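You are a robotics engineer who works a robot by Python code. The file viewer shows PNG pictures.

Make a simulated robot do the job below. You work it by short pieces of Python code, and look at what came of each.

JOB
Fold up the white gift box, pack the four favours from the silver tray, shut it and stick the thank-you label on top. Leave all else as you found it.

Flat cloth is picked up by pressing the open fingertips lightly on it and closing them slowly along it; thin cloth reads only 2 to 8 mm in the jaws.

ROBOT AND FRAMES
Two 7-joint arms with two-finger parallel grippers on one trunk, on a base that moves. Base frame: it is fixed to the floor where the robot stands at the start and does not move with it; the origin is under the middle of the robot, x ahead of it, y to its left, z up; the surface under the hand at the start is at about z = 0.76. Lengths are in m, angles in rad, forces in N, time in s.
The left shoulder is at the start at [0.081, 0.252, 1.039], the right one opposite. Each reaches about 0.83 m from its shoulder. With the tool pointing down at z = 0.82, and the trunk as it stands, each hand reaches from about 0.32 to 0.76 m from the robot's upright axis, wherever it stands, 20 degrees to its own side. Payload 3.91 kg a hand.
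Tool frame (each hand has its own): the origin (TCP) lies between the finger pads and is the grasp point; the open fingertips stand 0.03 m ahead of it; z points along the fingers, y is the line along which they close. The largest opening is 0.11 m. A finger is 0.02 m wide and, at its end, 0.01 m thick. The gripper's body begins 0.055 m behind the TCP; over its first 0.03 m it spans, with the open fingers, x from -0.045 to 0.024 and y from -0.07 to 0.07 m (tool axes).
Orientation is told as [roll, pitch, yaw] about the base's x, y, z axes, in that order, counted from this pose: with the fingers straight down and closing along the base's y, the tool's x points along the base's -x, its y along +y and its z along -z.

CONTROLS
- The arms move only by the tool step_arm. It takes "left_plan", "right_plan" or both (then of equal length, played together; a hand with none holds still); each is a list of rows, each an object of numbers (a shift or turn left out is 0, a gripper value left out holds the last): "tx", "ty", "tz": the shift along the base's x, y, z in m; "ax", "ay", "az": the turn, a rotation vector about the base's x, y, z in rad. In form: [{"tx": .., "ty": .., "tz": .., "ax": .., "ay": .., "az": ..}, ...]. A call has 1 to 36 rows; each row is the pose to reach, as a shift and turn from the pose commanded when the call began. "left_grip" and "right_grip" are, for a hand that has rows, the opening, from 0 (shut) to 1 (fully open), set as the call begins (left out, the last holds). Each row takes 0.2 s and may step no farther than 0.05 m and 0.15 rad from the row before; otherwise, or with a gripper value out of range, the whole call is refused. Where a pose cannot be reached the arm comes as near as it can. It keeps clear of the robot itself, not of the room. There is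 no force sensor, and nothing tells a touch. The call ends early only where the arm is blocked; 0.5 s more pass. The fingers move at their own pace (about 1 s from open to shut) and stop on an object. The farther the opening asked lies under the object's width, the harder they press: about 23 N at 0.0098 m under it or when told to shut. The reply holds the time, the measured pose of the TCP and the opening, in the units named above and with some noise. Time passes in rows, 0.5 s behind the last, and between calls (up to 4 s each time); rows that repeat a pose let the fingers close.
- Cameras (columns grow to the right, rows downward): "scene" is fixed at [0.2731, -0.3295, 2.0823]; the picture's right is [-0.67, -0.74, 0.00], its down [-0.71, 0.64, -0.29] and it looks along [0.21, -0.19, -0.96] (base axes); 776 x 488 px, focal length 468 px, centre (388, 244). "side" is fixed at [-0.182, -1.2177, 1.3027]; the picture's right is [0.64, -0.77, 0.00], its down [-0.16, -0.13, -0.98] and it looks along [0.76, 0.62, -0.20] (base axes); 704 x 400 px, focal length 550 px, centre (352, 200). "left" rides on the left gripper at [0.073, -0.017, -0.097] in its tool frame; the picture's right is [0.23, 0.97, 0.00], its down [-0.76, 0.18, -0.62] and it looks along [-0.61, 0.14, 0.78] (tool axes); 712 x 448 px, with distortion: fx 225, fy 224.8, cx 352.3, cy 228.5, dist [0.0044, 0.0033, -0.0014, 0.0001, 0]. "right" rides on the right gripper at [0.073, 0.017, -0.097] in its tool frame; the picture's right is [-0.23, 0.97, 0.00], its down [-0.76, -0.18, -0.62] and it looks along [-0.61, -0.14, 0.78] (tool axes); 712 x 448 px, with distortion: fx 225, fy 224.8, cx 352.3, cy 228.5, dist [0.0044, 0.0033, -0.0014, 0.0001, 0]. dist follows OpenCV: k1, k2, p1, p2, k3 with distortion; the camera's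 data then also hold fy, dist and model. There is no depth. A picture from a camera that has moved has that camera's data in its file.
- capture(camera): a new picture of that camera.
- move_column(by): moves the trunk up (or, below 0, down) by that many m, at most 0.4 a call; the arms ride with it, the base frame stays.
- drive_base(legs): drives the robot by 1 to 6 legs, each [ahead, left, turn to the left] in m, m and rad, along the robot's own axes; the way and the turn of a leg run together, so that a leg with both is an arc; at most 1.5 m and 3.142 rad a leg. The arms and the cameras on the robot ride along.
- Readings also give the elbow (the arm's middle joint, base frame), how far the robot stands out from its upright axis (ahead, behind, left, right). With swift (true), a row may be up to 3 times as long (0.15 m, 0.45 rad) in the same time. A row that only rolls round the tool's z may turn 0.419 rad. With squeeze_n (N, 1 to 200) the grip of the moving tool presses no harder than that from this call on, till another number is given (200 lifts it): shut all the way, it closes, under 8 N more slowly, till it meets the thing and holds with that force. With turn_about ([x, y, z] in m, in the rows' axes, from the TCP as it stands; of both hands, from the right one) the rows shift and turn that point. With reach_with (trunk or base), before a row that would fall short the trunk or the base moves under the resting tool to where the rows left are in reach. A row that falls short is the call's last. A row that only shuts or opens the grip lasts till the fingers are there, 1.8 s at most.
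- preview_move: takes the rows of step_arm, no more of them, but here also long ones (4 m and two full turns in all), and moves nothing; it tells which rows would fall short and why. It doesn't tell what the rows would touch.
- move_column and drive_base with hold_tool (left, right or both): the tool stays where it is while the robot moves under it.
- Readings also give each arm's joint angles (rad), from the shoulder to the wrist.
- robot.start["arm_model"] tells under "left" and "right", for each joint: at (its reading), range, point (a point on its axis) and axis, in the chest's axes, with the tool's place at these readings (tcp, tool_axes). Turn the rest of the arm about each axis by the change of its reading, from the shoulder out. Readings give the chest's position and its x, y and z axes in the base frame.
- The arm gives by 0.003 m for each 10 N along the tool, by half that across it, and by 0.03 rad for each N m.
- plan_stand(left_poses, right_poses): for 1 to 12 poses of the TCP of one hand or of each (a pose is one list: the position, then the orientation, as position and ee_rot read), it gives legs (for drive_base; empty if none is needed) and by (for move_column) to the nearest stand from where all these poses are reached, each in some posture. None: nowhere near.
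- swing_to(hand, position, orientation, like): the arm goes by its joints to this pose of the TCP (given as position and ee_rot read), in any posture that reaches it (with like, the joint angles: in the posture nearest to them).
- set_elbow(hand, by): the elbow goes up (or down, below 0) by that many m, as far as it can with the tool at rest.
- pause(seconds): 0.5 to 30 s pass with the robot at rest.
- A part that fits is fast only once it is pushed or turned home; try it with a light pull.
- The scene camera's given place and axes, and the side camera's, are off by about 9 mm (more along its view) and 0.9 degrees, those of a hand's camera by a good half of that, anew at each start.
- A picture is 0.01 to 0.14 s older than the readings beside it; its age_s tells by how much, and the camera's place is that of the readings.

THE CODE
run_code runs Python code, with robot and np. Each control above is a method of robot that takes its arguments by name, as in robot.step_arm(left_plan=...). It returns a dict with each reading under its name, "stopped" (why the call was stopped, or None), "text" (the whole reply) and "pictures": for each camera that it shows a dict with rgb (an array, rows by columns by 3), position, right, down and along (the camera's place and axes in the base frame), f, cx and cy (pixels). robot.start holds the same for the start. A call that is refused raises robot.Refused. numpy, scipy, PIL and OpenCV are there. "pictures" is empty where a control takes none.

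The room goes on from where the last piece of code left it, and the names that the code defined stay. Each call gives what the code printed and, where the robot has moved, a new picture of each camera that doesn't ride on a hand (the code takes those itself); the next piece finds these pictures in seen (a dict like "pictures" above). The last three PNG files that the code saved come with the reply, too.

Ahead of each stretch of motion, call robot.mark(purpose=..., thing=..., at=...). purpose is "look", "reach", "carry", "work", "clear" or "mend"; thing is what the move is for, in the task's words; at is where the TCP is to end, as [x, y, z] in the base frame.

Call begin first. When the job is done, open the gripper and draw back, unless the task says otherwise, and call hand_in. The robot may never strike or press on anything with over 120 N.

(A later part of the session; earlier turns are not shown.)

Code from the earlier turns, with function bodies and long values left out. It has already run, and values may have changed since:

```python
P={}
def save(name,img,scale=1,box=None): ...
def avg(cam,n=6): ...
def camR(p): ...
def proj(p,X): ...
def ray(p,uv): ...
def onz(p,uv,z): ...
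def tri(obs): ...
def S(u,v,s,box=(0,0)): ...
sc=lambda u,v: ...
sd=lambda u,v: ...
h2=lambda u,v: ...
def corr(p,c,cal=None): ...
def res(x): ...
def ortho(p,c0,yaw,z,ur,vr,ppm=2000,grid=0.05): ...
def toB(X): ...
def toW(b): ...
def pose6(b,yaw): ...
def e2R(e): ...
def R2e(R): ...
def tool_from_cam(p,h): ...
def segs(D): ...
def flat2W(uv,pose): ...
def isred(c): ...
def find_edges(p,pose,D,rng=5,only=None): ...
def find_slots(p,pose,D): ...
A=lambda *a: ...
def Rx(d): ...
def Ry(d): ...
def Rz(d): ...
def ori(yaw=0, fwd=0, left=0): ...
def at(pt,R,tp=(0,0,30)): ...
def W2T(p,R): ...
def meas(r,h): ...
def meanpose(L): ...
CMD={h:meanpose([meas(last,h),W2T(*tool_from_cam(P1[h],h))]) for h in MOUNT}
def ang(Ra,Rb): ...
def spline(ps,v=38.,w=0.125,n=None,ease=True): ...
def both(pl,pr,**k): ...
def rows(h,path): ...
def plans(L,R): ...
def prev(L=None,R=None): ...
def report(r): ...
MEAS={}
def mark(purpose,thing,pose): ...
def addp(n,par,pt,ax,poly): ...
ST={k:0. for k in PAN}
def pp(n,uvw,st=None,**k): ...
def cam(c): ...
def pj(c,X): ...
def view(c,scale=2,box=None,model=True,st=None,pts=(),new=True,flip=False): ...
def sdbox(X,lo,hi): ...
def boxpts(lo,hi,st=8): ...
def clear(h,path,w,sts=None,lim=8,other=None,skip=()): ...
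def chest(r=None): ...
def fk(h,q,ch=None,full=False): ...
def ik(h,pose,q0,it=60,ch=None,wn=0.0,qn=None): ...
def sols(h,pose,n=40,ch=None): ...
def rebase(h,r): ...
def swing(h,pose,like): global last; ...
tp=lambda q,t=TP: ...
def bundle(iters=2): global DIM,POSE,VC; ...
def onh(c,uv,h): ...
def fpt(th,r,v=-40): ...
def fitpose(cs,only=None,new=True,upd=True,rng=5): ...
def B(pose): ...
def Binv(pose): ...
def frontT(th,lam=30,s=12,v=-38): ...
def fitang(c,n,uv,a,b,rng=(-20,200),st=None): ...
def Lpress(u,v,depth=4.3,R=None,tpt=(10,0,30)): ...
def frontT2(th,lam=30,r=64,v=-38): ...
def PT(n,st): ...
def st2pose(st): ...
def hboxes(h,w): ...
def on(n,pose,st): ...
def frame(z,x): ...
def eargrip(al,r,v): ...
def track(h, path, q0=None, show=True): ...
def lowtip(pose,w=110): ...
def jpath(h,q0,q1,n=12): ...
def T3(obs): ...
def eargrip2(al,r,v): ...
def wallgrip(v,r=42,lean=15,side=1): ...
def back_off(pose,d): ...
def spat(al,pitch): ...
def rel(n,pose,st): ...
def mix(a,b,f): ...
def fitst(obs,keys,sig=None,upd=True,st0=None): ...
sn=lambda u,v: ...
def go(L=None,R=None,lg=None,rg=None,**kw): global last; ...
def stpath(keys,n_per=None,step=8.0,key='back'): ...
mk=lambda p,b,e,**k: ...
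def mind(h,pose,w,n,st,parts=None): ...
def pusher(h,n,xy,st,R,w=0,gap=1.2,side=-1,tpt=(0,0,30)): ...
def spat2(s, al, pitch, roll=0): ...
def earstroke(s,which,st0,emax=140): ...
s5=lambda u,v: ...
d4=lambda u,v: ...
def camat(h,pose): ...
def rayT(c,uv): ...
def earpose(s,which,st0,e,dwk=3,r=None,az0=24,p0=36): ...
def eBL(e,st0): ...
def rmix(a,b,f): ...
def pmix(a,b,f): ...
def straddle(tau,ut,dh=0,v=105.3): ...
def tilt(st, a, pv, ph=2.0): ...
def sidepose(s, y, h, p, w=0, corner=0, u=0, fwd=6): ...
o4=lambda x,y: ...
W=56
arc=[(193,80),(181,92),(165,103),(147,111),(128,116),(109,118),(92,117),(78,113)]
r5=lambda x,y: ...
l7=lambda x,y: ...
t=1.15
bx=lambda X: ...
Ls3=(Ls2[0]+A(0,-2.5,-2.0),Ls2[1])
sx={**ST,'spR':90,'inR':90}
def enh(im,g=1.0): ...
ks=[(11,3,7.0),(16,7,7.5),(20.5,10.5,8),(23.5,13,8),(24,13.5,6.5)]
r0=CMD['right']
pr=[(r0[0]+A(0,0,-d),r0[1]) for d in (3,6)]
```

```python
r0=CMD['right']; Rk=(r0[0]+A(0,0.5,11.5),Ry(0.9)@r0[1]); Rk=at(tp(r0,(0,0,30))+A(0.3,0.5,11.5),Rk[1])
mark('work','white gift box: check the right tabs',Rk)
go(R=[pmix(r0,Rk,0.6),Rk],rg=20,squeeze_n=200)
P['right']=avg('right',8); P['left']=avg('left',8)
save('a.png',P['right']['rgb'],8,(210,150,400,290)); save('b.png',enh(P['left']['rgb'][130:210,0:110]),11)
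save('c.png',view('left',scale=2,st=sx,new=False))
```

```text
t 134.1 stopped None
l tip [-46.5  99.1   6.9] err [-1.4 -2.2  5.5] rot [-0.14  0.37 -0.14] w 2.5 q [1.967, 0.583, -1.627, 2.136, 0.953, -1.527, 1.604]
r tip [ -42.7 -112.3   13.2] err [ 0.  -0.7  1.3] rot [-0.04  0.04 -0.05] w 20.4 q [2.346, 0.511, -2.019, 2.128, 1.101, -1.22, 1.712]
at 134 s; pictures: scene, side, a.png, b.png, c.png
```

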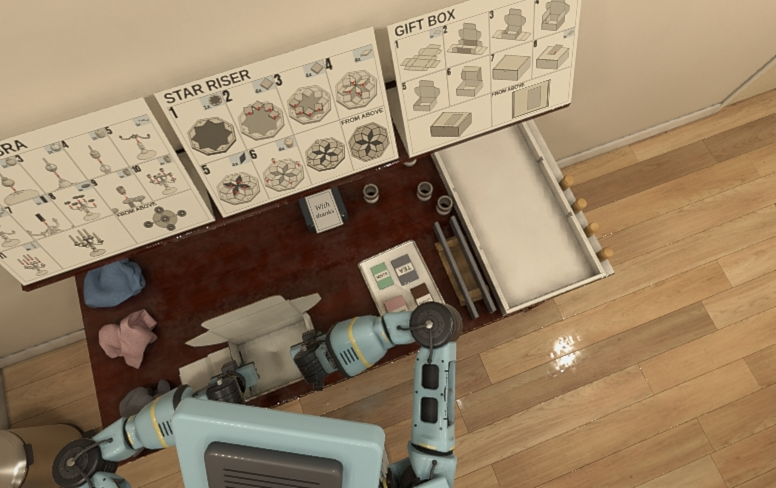

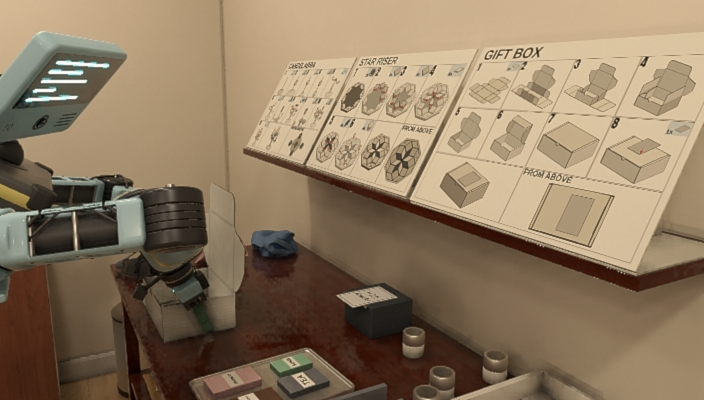

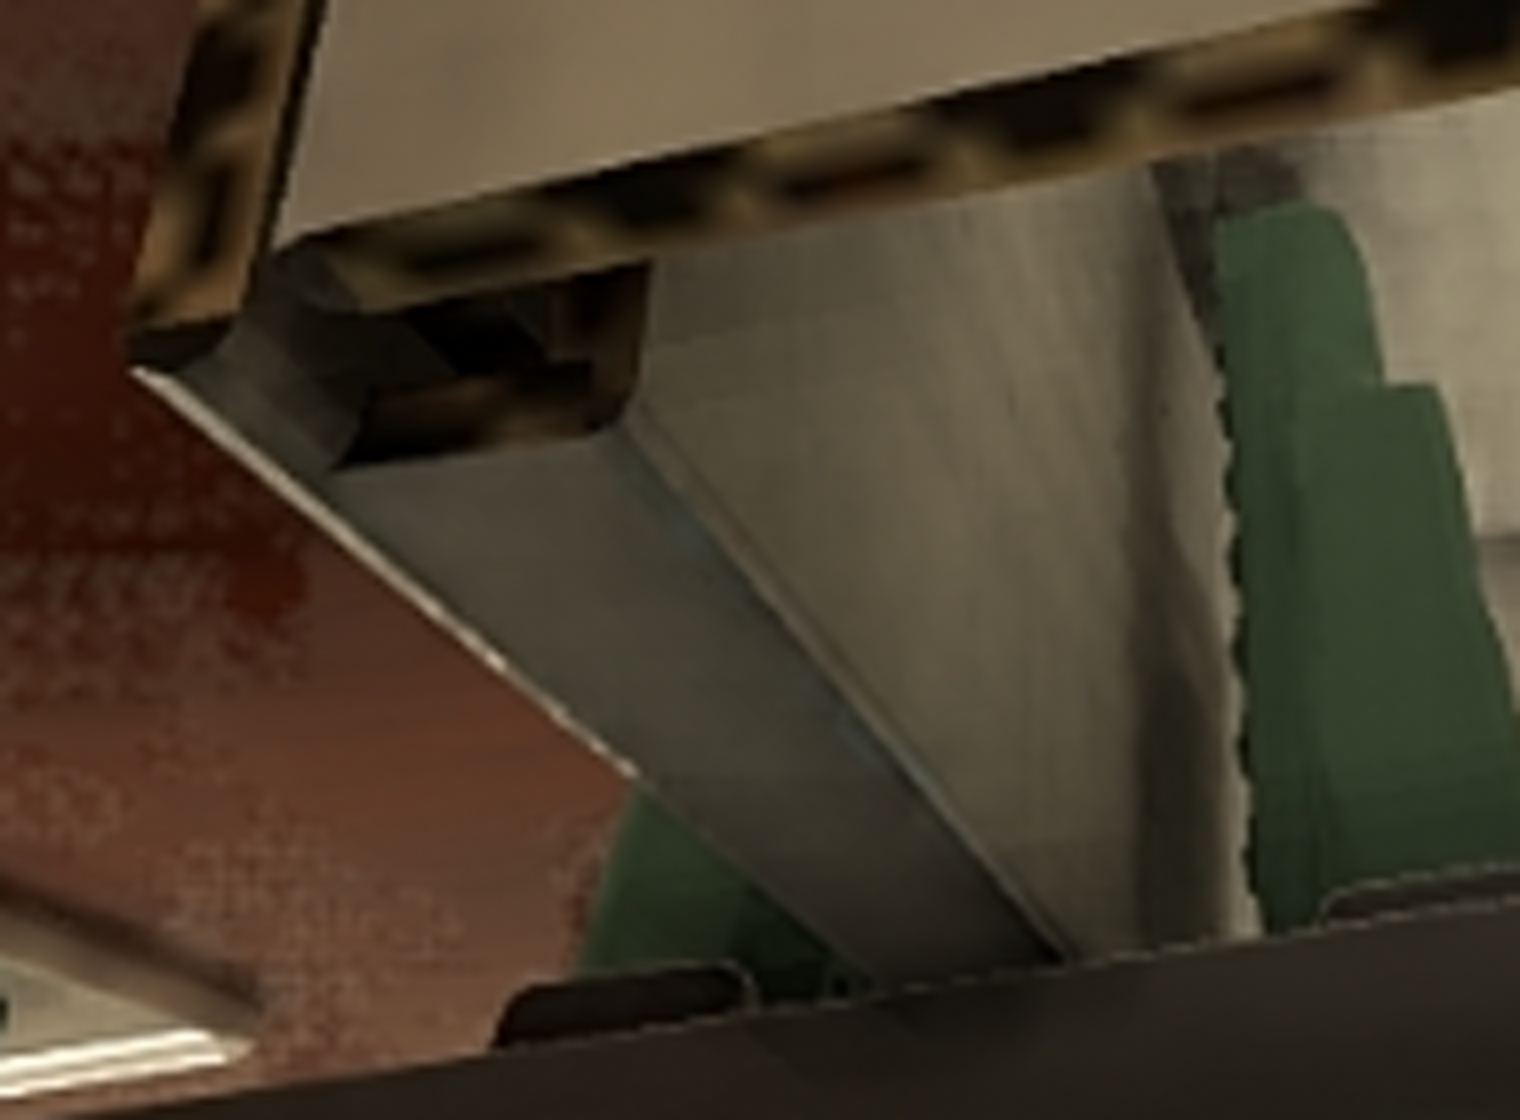

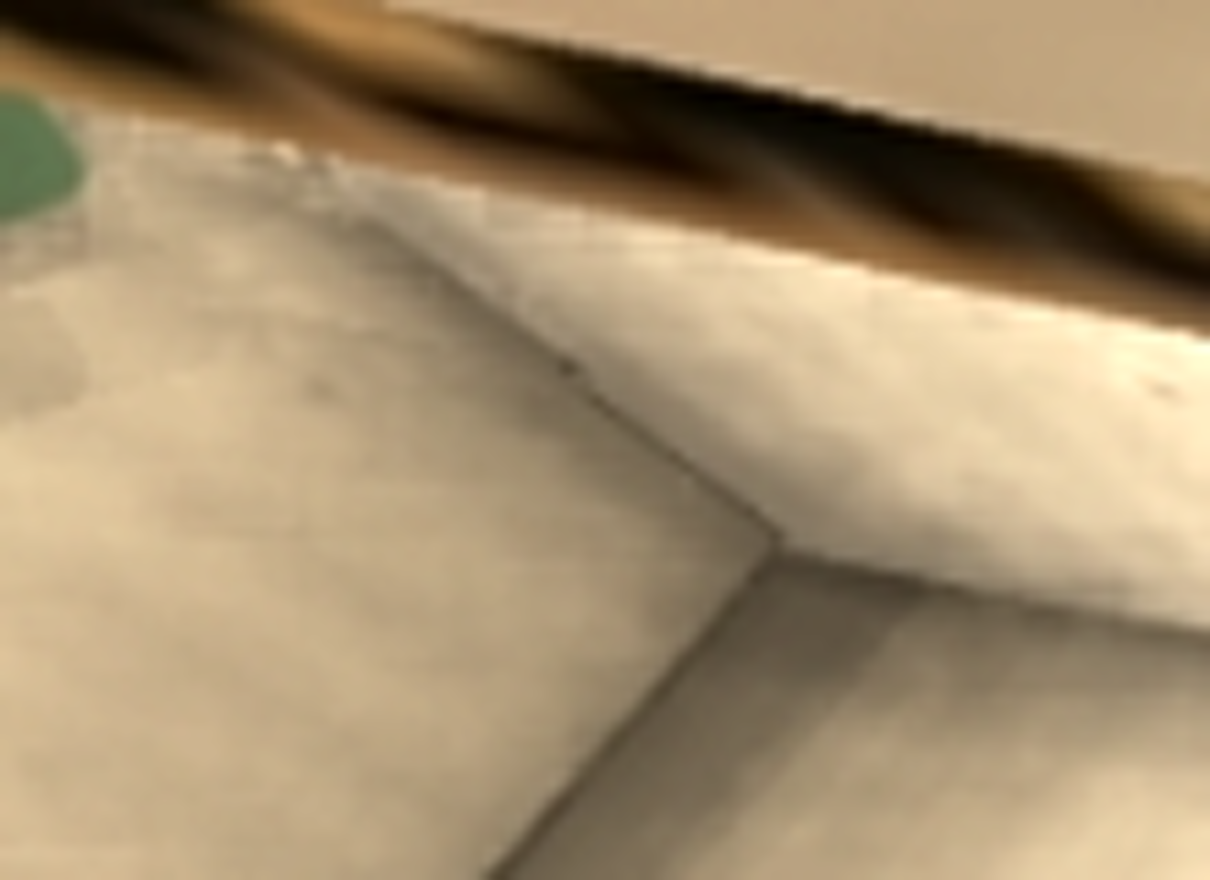

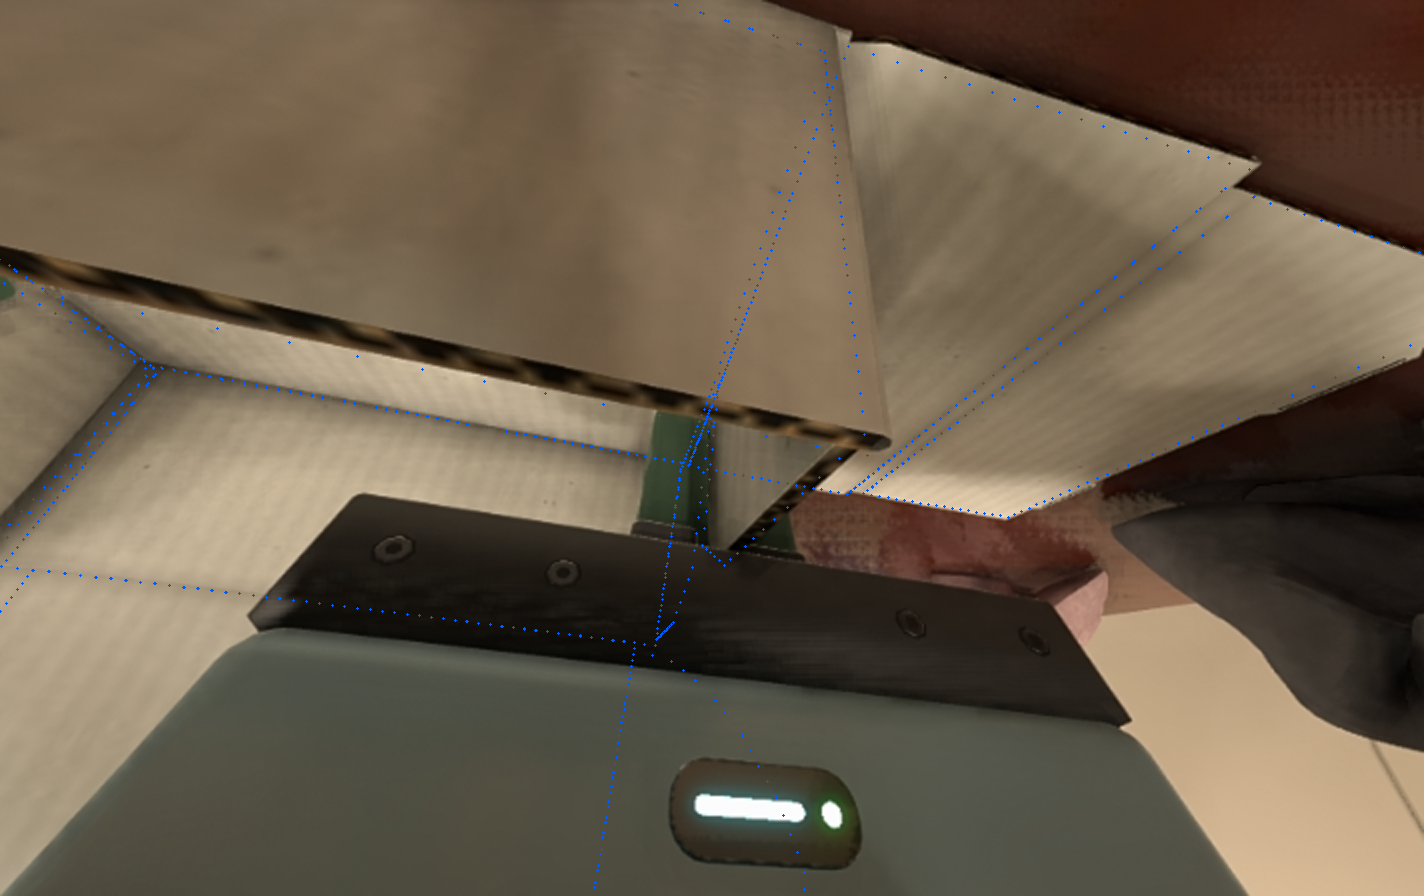

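```python
ST.update(outR=90,spR=87,inR=93,eBR=90,eFR=90)
P['right']=avg('right',4)
r8=lambda x,y:S(x,y,8,(210,150))
obs=[('right','front',(-155,-106,-t),r8(275,250)),('right','outR',(-78,-187.5,-t),r8(130,365)),('right','front',[(-155,-105,-t),(-155,0,-t)],r8(1375,3)),
('left','front',(-155,106),S(889,441,2)),('left','base',(-76.5,105,0),S(836,28,2)),('left','outL',(-78,187.5,.9),S(1260,162,2)),('left','inL',(71.4,269.3,.9),S(1008,520,2)),('left','inR',(71.4,-269.3,-t),S(778,542,11,(0,130)))]
o=fitst(obs,['du','dv','dyaw','front'],upd=True)
print(np.round(Binv(MEAS['right'])[0]+Binv(MEAS['right'])[1]@A(0,0,30),1))
save('a.png',view('right',scale=2)); save('b.png',view('scene',scale=5,box=(160,280,360,420))); save('c.png',view('side',scale=4,box=(110,170,310,380)))
```

```text
{'du': -60.2, 'dv': -5.3, 'dyaw': 1.0, 'front': 88.5} res [-5.3  0.5 -1.7 -0.2 -0.6  4.   7.8 -0.9  7.4  3.   1.9  1.1 -1.2  6.   4.4]
[  15.6 -107.3   13.2]
at 134 s; pictures: a.png, b.png, c.png
```

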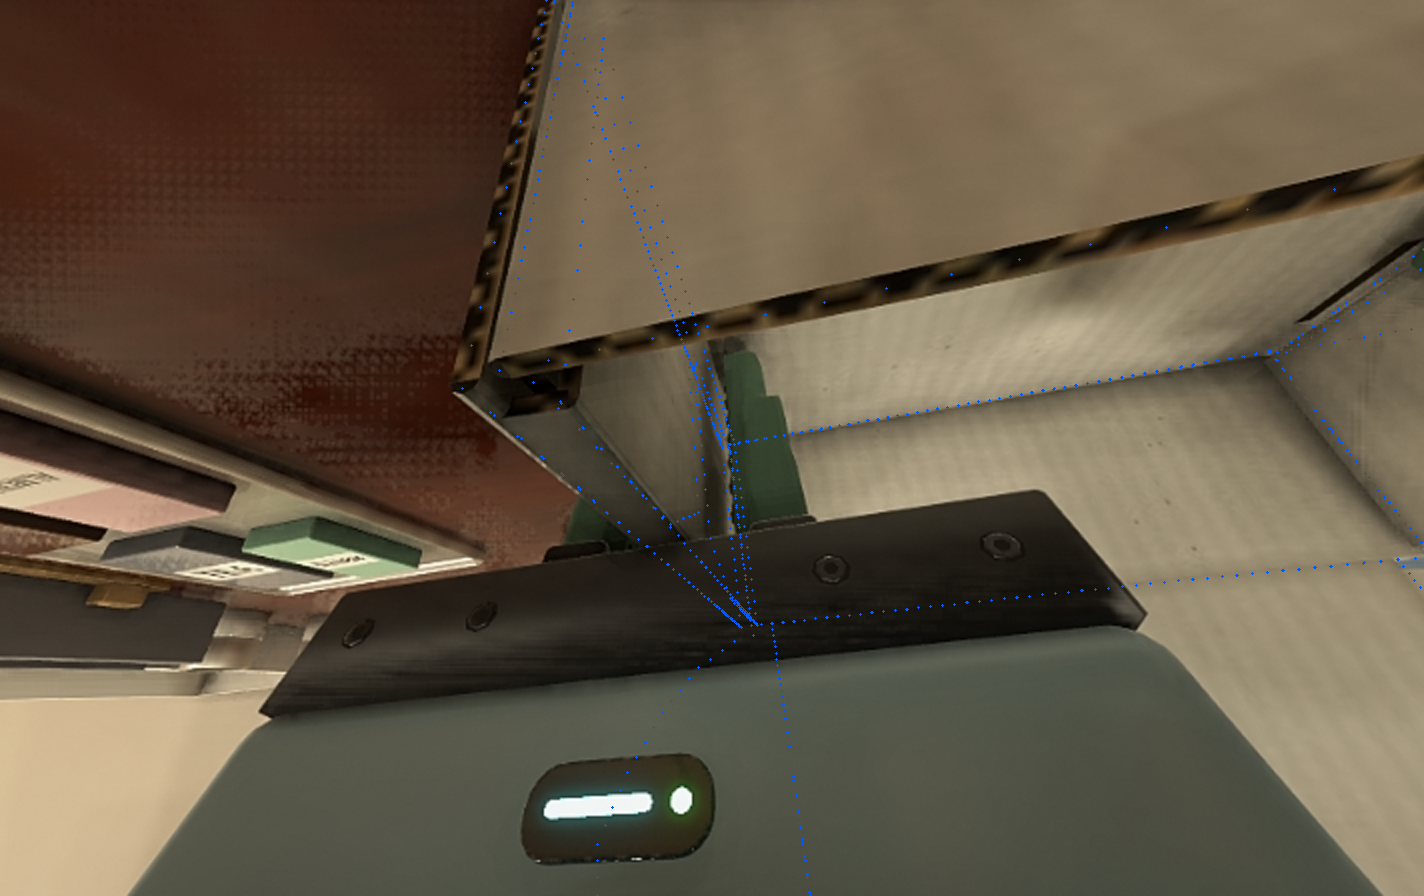

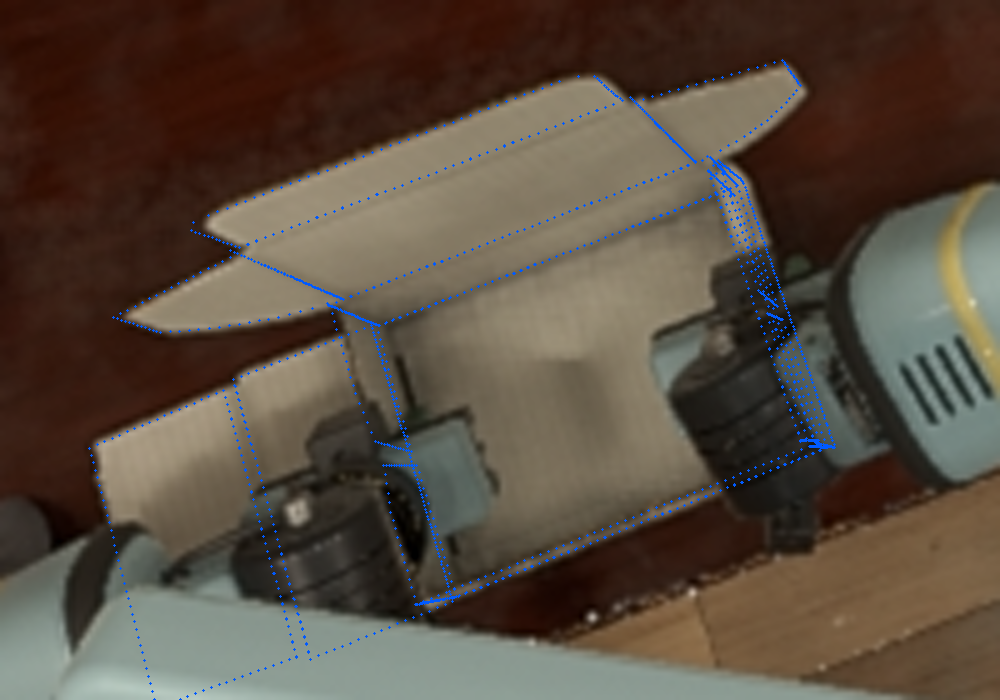

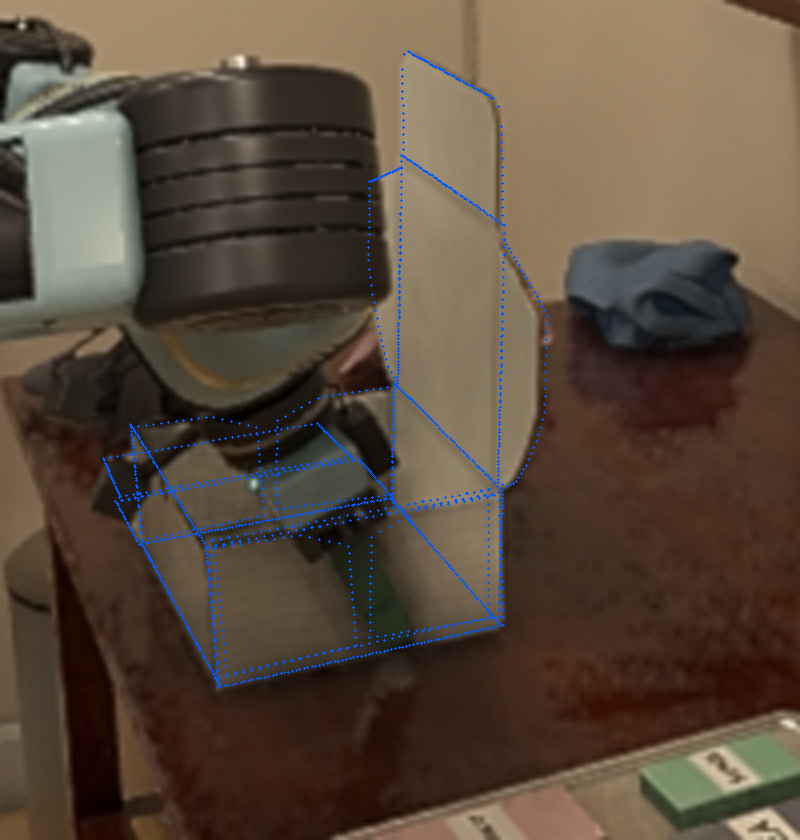

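```python
ST.update(dv=-6.2,du=-60.6,dyaw=0.8,back=87,front=88)
Rb_=Binv(CMD['right'])       # right hand's pose in the box frame
ST2={**ST,'du':-22,'dv':-100,'dyaw':0.0,'front':86,'back':85.5}
def Bs(st,pose):
    R=Rz(st['dyaw']); return (R@pose[0]+A(st['du'],st['dv'],0),R@pose[1])
def inbox(st,f):
    old=dict(ST); ST.update(st)
    try: return f()
    finally: ST.update(old)
Lin=inbox(ST2,lambda:sidepose(1,253,12,50)); Lpi=back_off(Lin,78)
l0=(CMD['left'][0]+A(-1,-1.5,6),CMD['left'][1]); l1=back_off(l0,84)
l2=at(tp(l1,(0,0,30))+A(22,48,16),pmix(l0,Lpi,0.55)[1])
pl=spline([l0,l1,l2,Lpi],v=40); n=len(pl); print(n)
fs=np.interp(np.arange(1,n+1),[0,3,4,n-2,n-1,n],[0,0,0.1,0.88,0.98,1]); aa=np.interp(np.arange(1,n+1),[0,3,4,n-1,n],[0,0,1,8.6,9]); up=np.interp(np.arange(1,n+1),[0,3,4,n-2,n],[0,0,3,3,0])
stl=[];pr=[]
for f,a,z in zip(fs,aa,up):
    s={**ST2,**{k:ST[k]+(ST2[k]-ST[k])*f for k in('du','dv','dyaw')}}
    s2,fm=tilt(s,a,-110.5,0); s2['dh']+=z; stl.append(s2); p=fm(Bs(s,Rb_)); pr.append((p[0]+A(0,0,z),p[1]))
for p,q_ in zip(pl,pr): print(np.round(tp(p,(0,0,30))),np.round(tp(q_,(0,0,30))))
clear('left',pl,16,stl,other=(pr,9),lim=14)
clear('left',[back_off(Lin,d) for d in (60,40,20,0)],0,stl[-1],lim=14)
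q=track('left',pl+[Lin]); q=track('right',pr[-1:])
for pose in (Lpi,Lin):
  print({k:np.round((boxpts(*b)@pose[1].T+pose[0])[(boxpts(*b)@pose[1].T+pose[0])[:,2].argmin()]).tolist() for k,b in hboxes('left',0).items() if k in('body','neck','wrist','cam')})
```

```text
10
[-58. 100.  33.] [ -43. -112.   12.]
[-75.  99.  72.] [ -43. -112.   12.]
[-79.  99.  87.] [ -43. -112.   12.]
[-75. 108.  93.] [ -39. -121.   15.]
[-68. 125.  98.] [ -32. -140.   15.]
[-59. 144. 100.] [ -25. -159.   15.]
[-51. 161.  98.] [ -17. -177.   15.]
[-42. 180.  88.] [ -10. -196.   15.]
[-34. 195.  77.] [  -6. -206.   14.]
[-30. 203.  71.] [  -6. -208.   13.]
clear left {('tip+', 'eFL'): (8.8, 0), ('tip+', 'eBL'): (8.8, 0), ('fin+', 'eFL'): (8.8, 0), ('fin+', 'eBL'): (10.0, 0), ('tip-', 'eFL'): (7.1, 1), ('tip-', 'eBL'): (7.2, 0), ('fin-', 'eFL'): (7.1, 0), ('fin-', 'eBL'): (8.7, 0)}
clear left {('tip-', 'inL'): (11.9, 2), ('fin-', 'inL'): (5.9, 3), ('tip+', 'table'): (4.7, 3), ('tip-', 'table'): (11.2, 3)}
[ 2.02  0.59 -1.61  2.2   1.01 -1.57  1.64] err 0.0 wrist [-146.   99.  235.] elbow [-159.  407.  247.]
[ 2.11  0.59 -1.57  2.27  1.12 -1.63  1.69] err 0.0 wrist [-163.   98.  273.] elbow [-157.  407.  273.]
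[ 2.15  0.62 -1.55  2.28  1.18 -1.6   1.68] err 0.0 wrist [-164.  106.  290.] elbow [-161.  415.  285.]
[ 2.13  0.72 -1.51  2.28  1.24 -1.48  1.6 ] err 0.0 wrist [-151.  138.  298.] elbow [-180.  445.  283.]
[ 2.1   0.85 -1.46  2.26  1.33 -1.36  1.47] err 0.0 wrist [-133.  179.  301.] elbow [-207.  478.  277.]
[ 2.06  0.96 -1.42  2.22  1.43 -1.24  1.31] err 0.0 wrist [-114.  220.  299.] elbow [-234.  503.  271.]
[ 2.01  1.05 -1.39  2.16  1.56 -1.14  1.14] err 0.0 wrist [-96. 259. 290.] elbow [-257.  521.  264.]
[ 1.94  1.11 -1.37  2.07  1.71 -1.06  0.94] err 0.0 wrist [-76. 299. 270.] elbow [-277.  533.  256.]
[ 1.89  1.14 -1.36  1.99  1.84 -1.02  0.77] err 0.0 wrist [-60. 329. 250.] elbow [-287.  539.  248.]
[ 1.86  1.15 -1.35  1.94  1.9  -1.01  0.69] err 0.0 wrist [-53. 344. 239.] elbow [-291.  540.  245.]
[ 1.78  1.01 -1.43  1.9   1.76 -0.88  0.76] err 0.0 wrist [-45. 294. 180.] elbow [-258.  514.  217.]
[ 2.35  0.87 -2.06  2.09  1.13 -0.97  1.39] err 0.0 wrist [ -92. -238.  213.] elbow [-227. -494.  319.]
{'body': [-63.0, 303.0, 94.0], 'cam': [-142.0, 273.0, 150.0], 'neck': [-83.0, 319.0, 151.0], 'wrist': [-97.0, 351.0, 174.0]}
{'body': [-55.0, 253.0, 35.0], 'cam': [-134.0, 223.0, 90.0], 'neck': [-74.0, 269.0, 91.0], 'wrist': [-89.0, 302.0, 114.0]}
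at 134 s; pictures: none, as the robot has not moved
```

```python
mark('clear','white gift box: left ears',l1)
go(L=[l0],R=[CMD['right']],lg=16,rg=0)
ST.update(front=86,back=85.5)
save('c.png',view('left',scale=2))
prev(L=pl,R=pr)
mark('reach','white gift box: under the left side wall',Lin)
go(L=pl,R=pr)
ST.update(ST2); ST9=stl[-1]
save('a.png',view('left',scale=2,st=ST9)); save('b.png',view('right',scale=2,st=ST9))
```

```text
t 134.9 stopped None
l tip [-45.7 101.3   6.9] err [ 0.4  1.5 -0.5] rot [-0.06  0.35 -0.08] w 16.7 q [1.965, 0.586, -1.625, 2.142, 0.953, -1.531, 1.606]
r tip [ -42.9 -111.6   13. ] err [-0.  -0.1  1.1] rot [0.13 0.24 0.03] w 9.4 q [2.344, 0.513, -2.018, 2.128, 1.103, -1.216, 1.71]
preview: every row is in reach
t 137.4 stopped None
l tip [-30.1 205.   71. ] err [ 0.1  2.1 -0.4] rot [-0.11  0.09 -0.04] w 16.7 q [1.735, 1.14, -1.22, 1.941, 1.862, -1.051, 0.702]
r tip [  -4.7 -207.8   13.3] err [ 1.  -0.1  0.8] rot [-0.15  0.01  0.09] w 9.4 q [2.342, 0.871, -2.059, 2.091, 1.122, -0.963, 1.396]
at 137 s; pictures: scene, side, c.png, a.png, b.png
```

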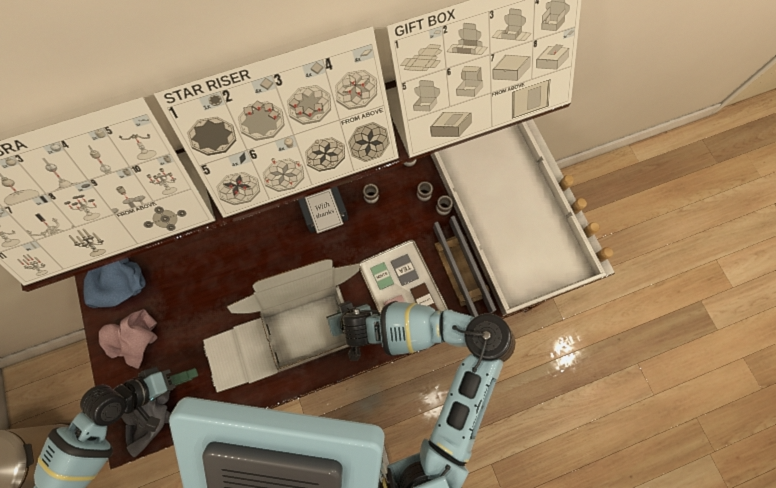

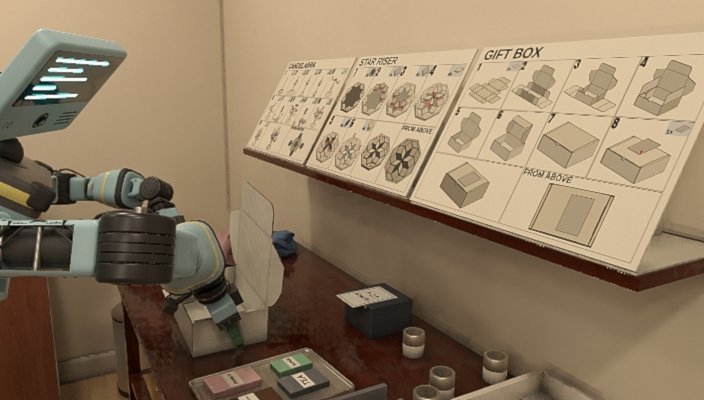

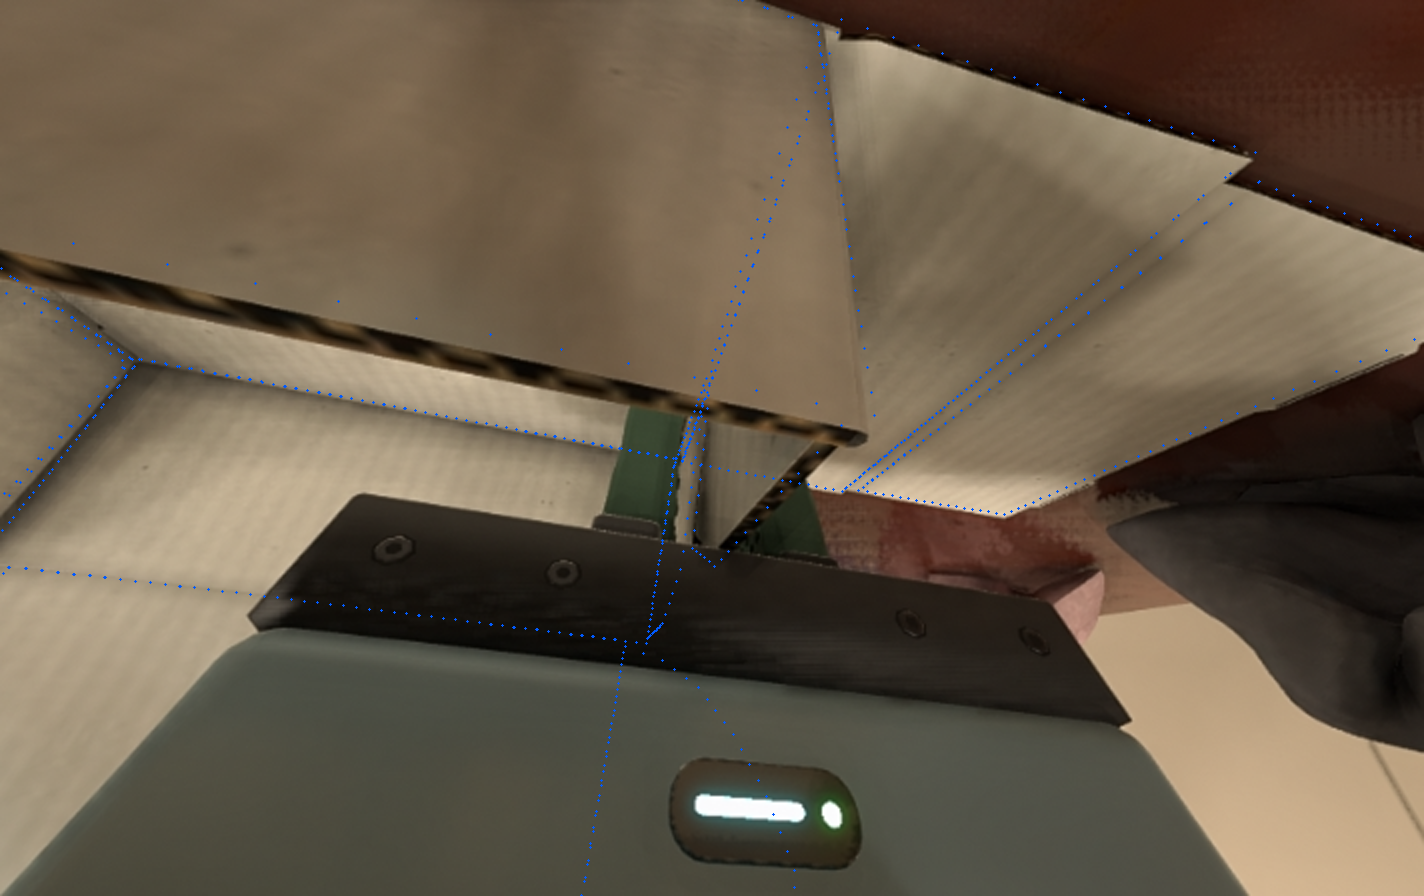

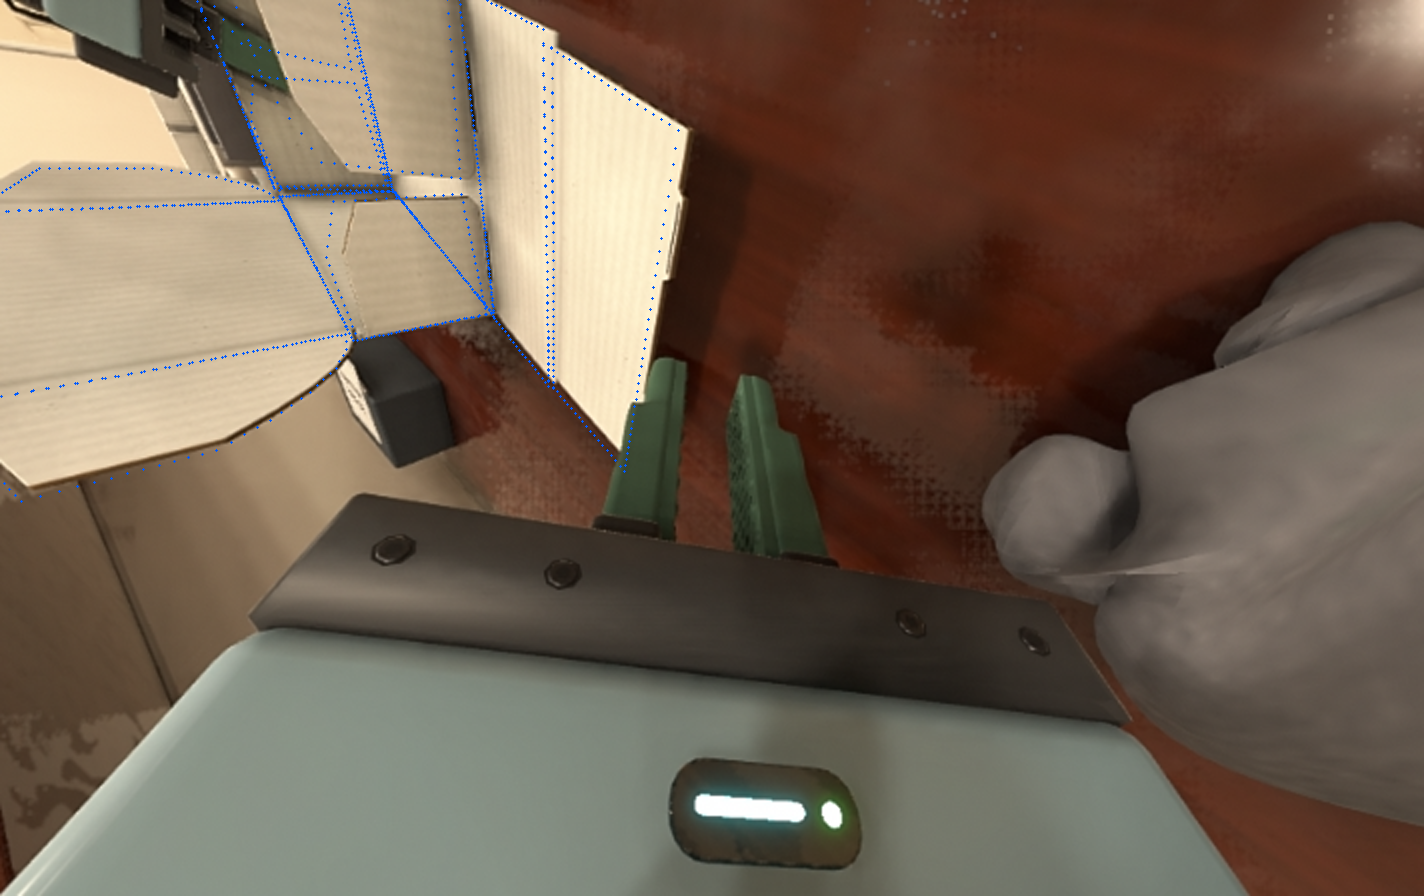

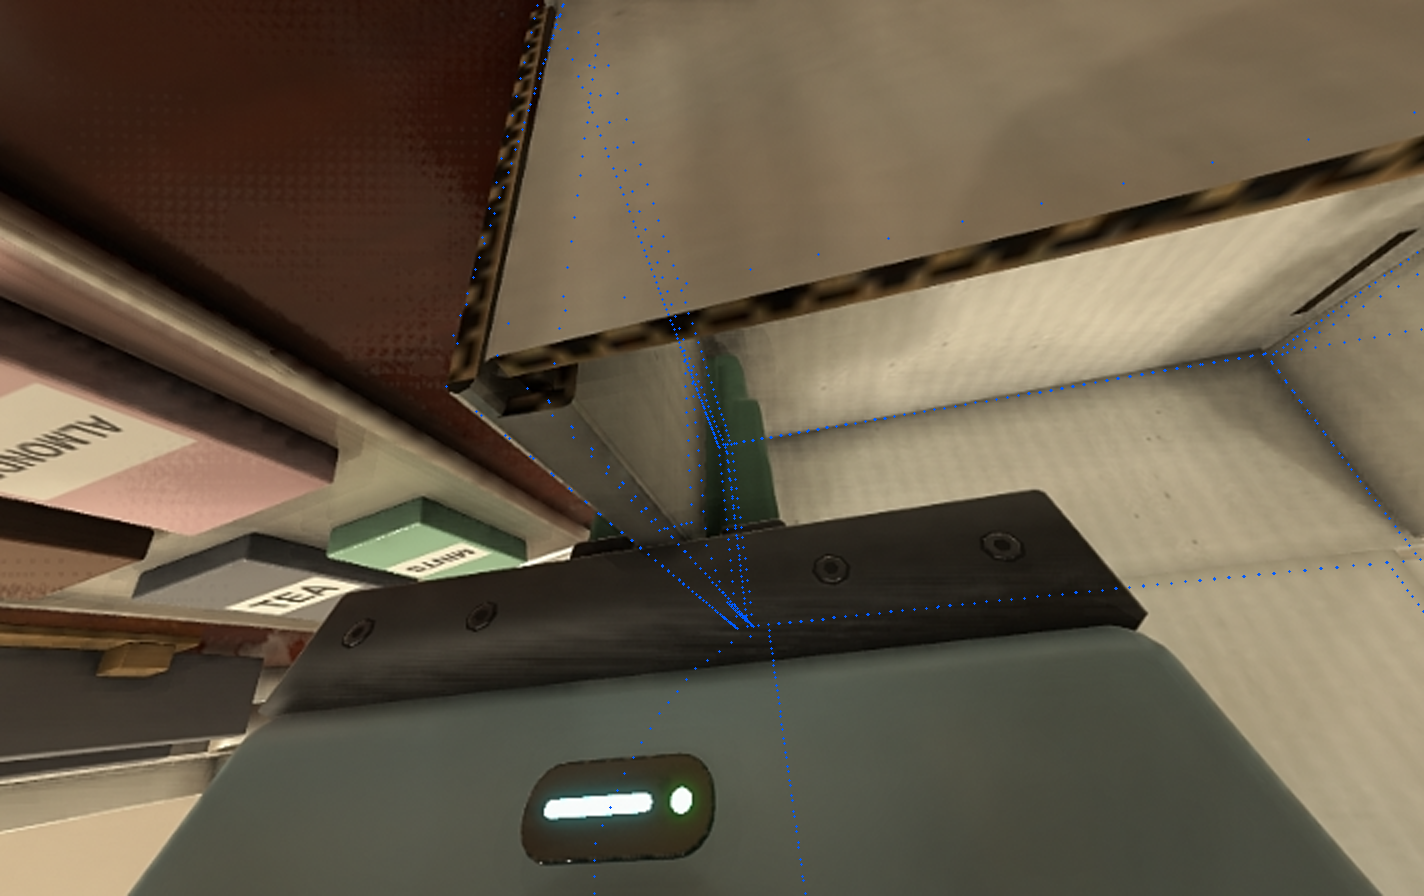

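```python
ST.update(front=88,back=86.5,eFL=84,eBL=84)
ks=[(287,51),(269,29),(256,16),(246,24),(234,38),(221,53),(208,66),(202,71)]
pl=[sidepose(1,y,h,50) for y,h in ks]
aa=[9,9,9,8,5.5,2.8,0.6,0]
R0b=Bs(ST,Rb_)
pr=[tilt(ST,a,-110.5,0)[1](R0b) for a in aa]
Rh3=(R0b[0]+A(0,0,-2.0),R0b[1]); pr[-1]=Rh3
prev(L=pl,R=pr)
mark('work','white gift box: raise the left side wall',pl[-1])
go(L=pl,R=pr,lg=0)
sx={**ST,'outL':37,'spL':9,'inL':9}
save('a.png',view('left',scale=2,st=sx)); save('b.png',view('scene',scale=5,box=(190,250,390,400),st=sx))
```

```text
preview: every row is in reach
t 139.5 stopped None
l tip [-21.8 101.3  71.1] err [ 0.3 -0.7  0.1] rot [-0.06  0.09 -0.11] w 0.0 q [1.812, 0.895, -1.3, 1.951, 1.67, -1.002, 0.995]
r tip [  -5.3 -205.5   12.3] err [ 0.4 -0.1  2.3] rot [0.48 0.13 0.04] w 9.4 q [2.377, 0.766, -2.086, 2.084, 1.11, -1.096, 1.447]
at 139 s; pictures: scene, side, a.png, b.png
```

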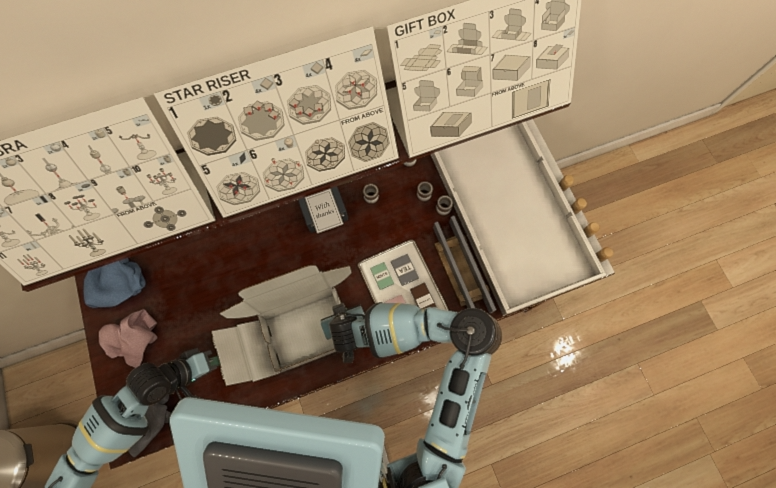

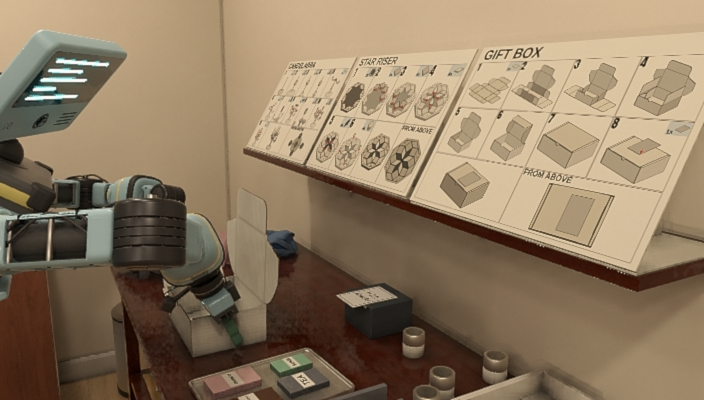

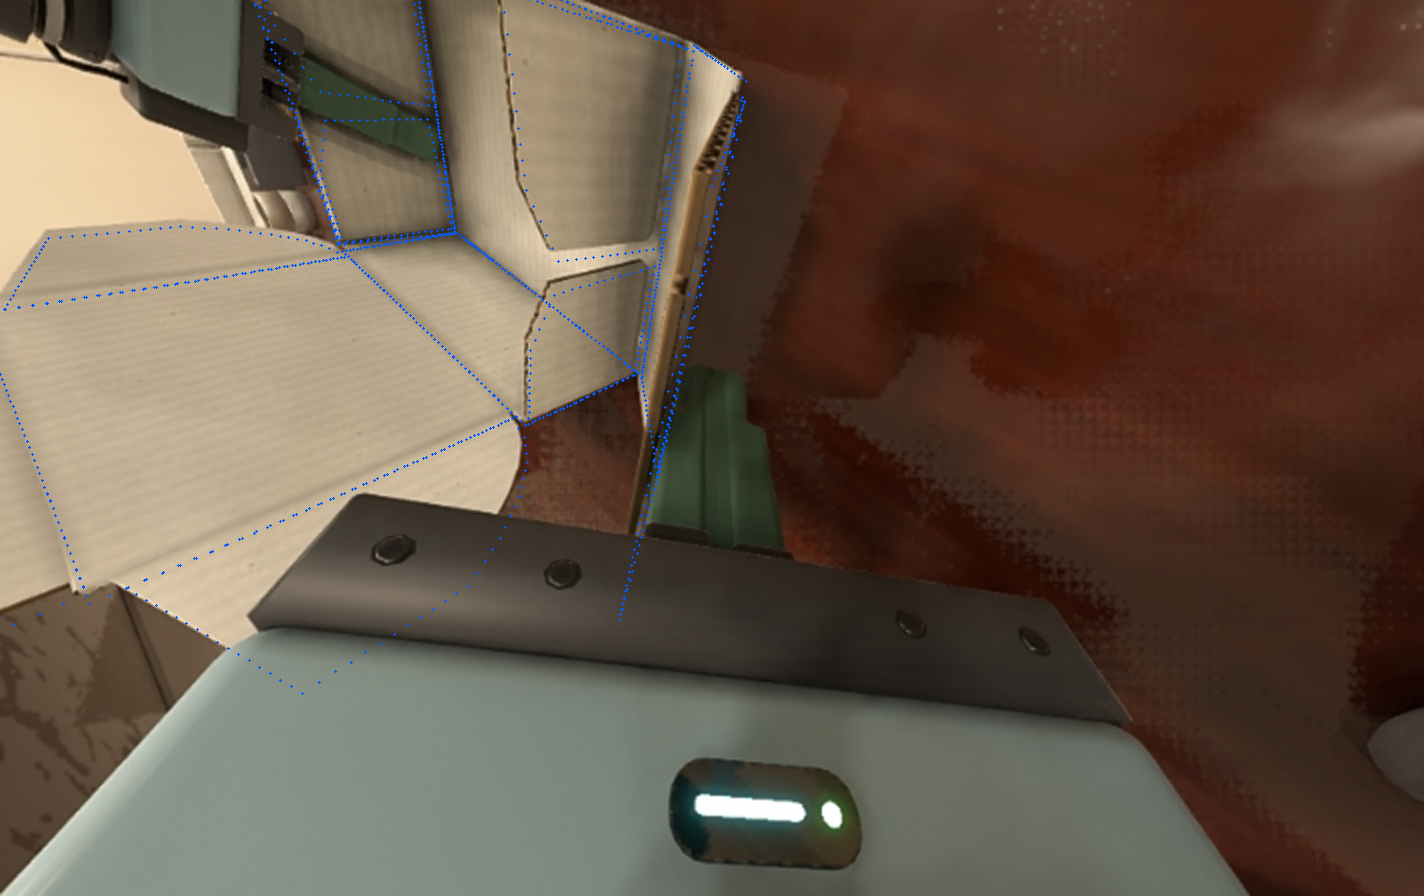

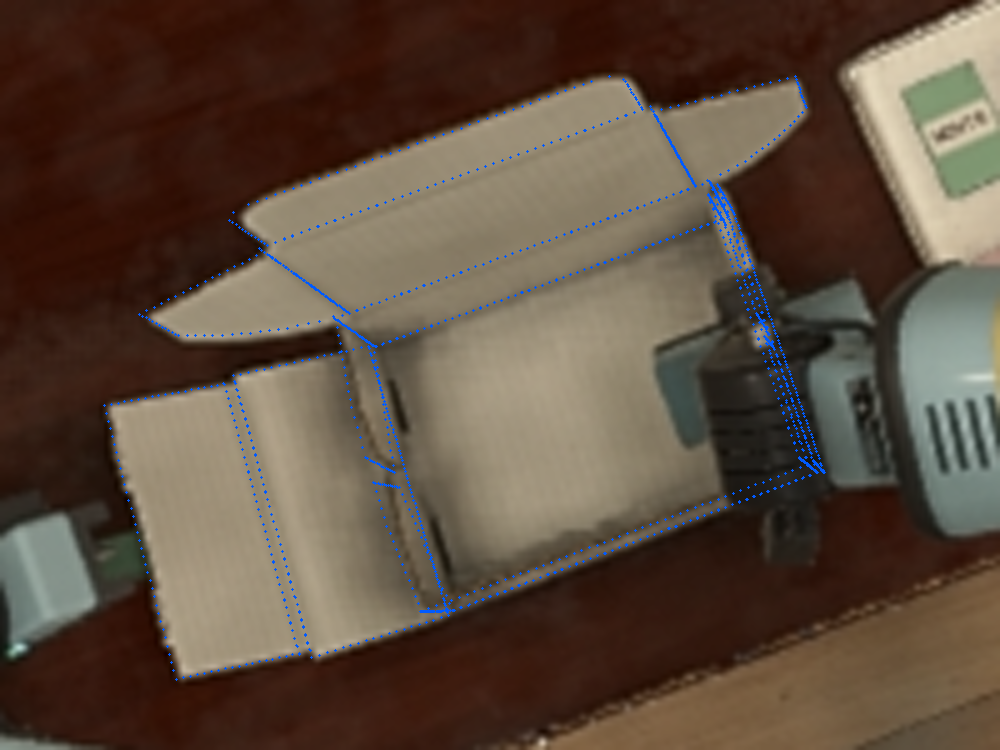

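```python
ST.update(back=87.5,eFL=88,eBL=88)
plB=[sidepose(1,y+1,h,50,W,1) for y,h in arc]
pl=[pmix(CMD['left'],plB[1],0.35)]+plB[1:]
clear('left',pl,W,{**ST,'outL':90,'spL':22,'inL':22},other=(Rh3,9),lim=14,skip=('outL','spL','inL'))
prev(L=pl)
mark('work','white gift box: roll the left side wall over the ears',pl[-1])
go(L=pl,lg=W)
sx={**ST,'outL':91,'spL':20,'inL':22,'eBL':90,'eFL':90}
save('a.png',view('left',scale=2,st=sx)); save('b.png',view('right',scale=2,st=sx))
```

```text
clear left {}
preview: every row is in reach
t 141.5 stopped None
l tip [-21.1   1.4  95.2] err [0.9 1.  0.2] rot [-0.05  0.05  0.  ] w 55.2 q [1.906, 0.63, -1.34, 1.899, 1.536, -1.018, 1.257]
r tip [  -5.3 -206.3   12.8] err [ 0.4 -1.   2.8] rot [0.57 0.09 0.15] w 9.4 q [2.379, 0.771, -2.086, 2.086, 1.114, -1.093, 1.442]
at 142 s; pictures: scene, side, a.png, b.png
```

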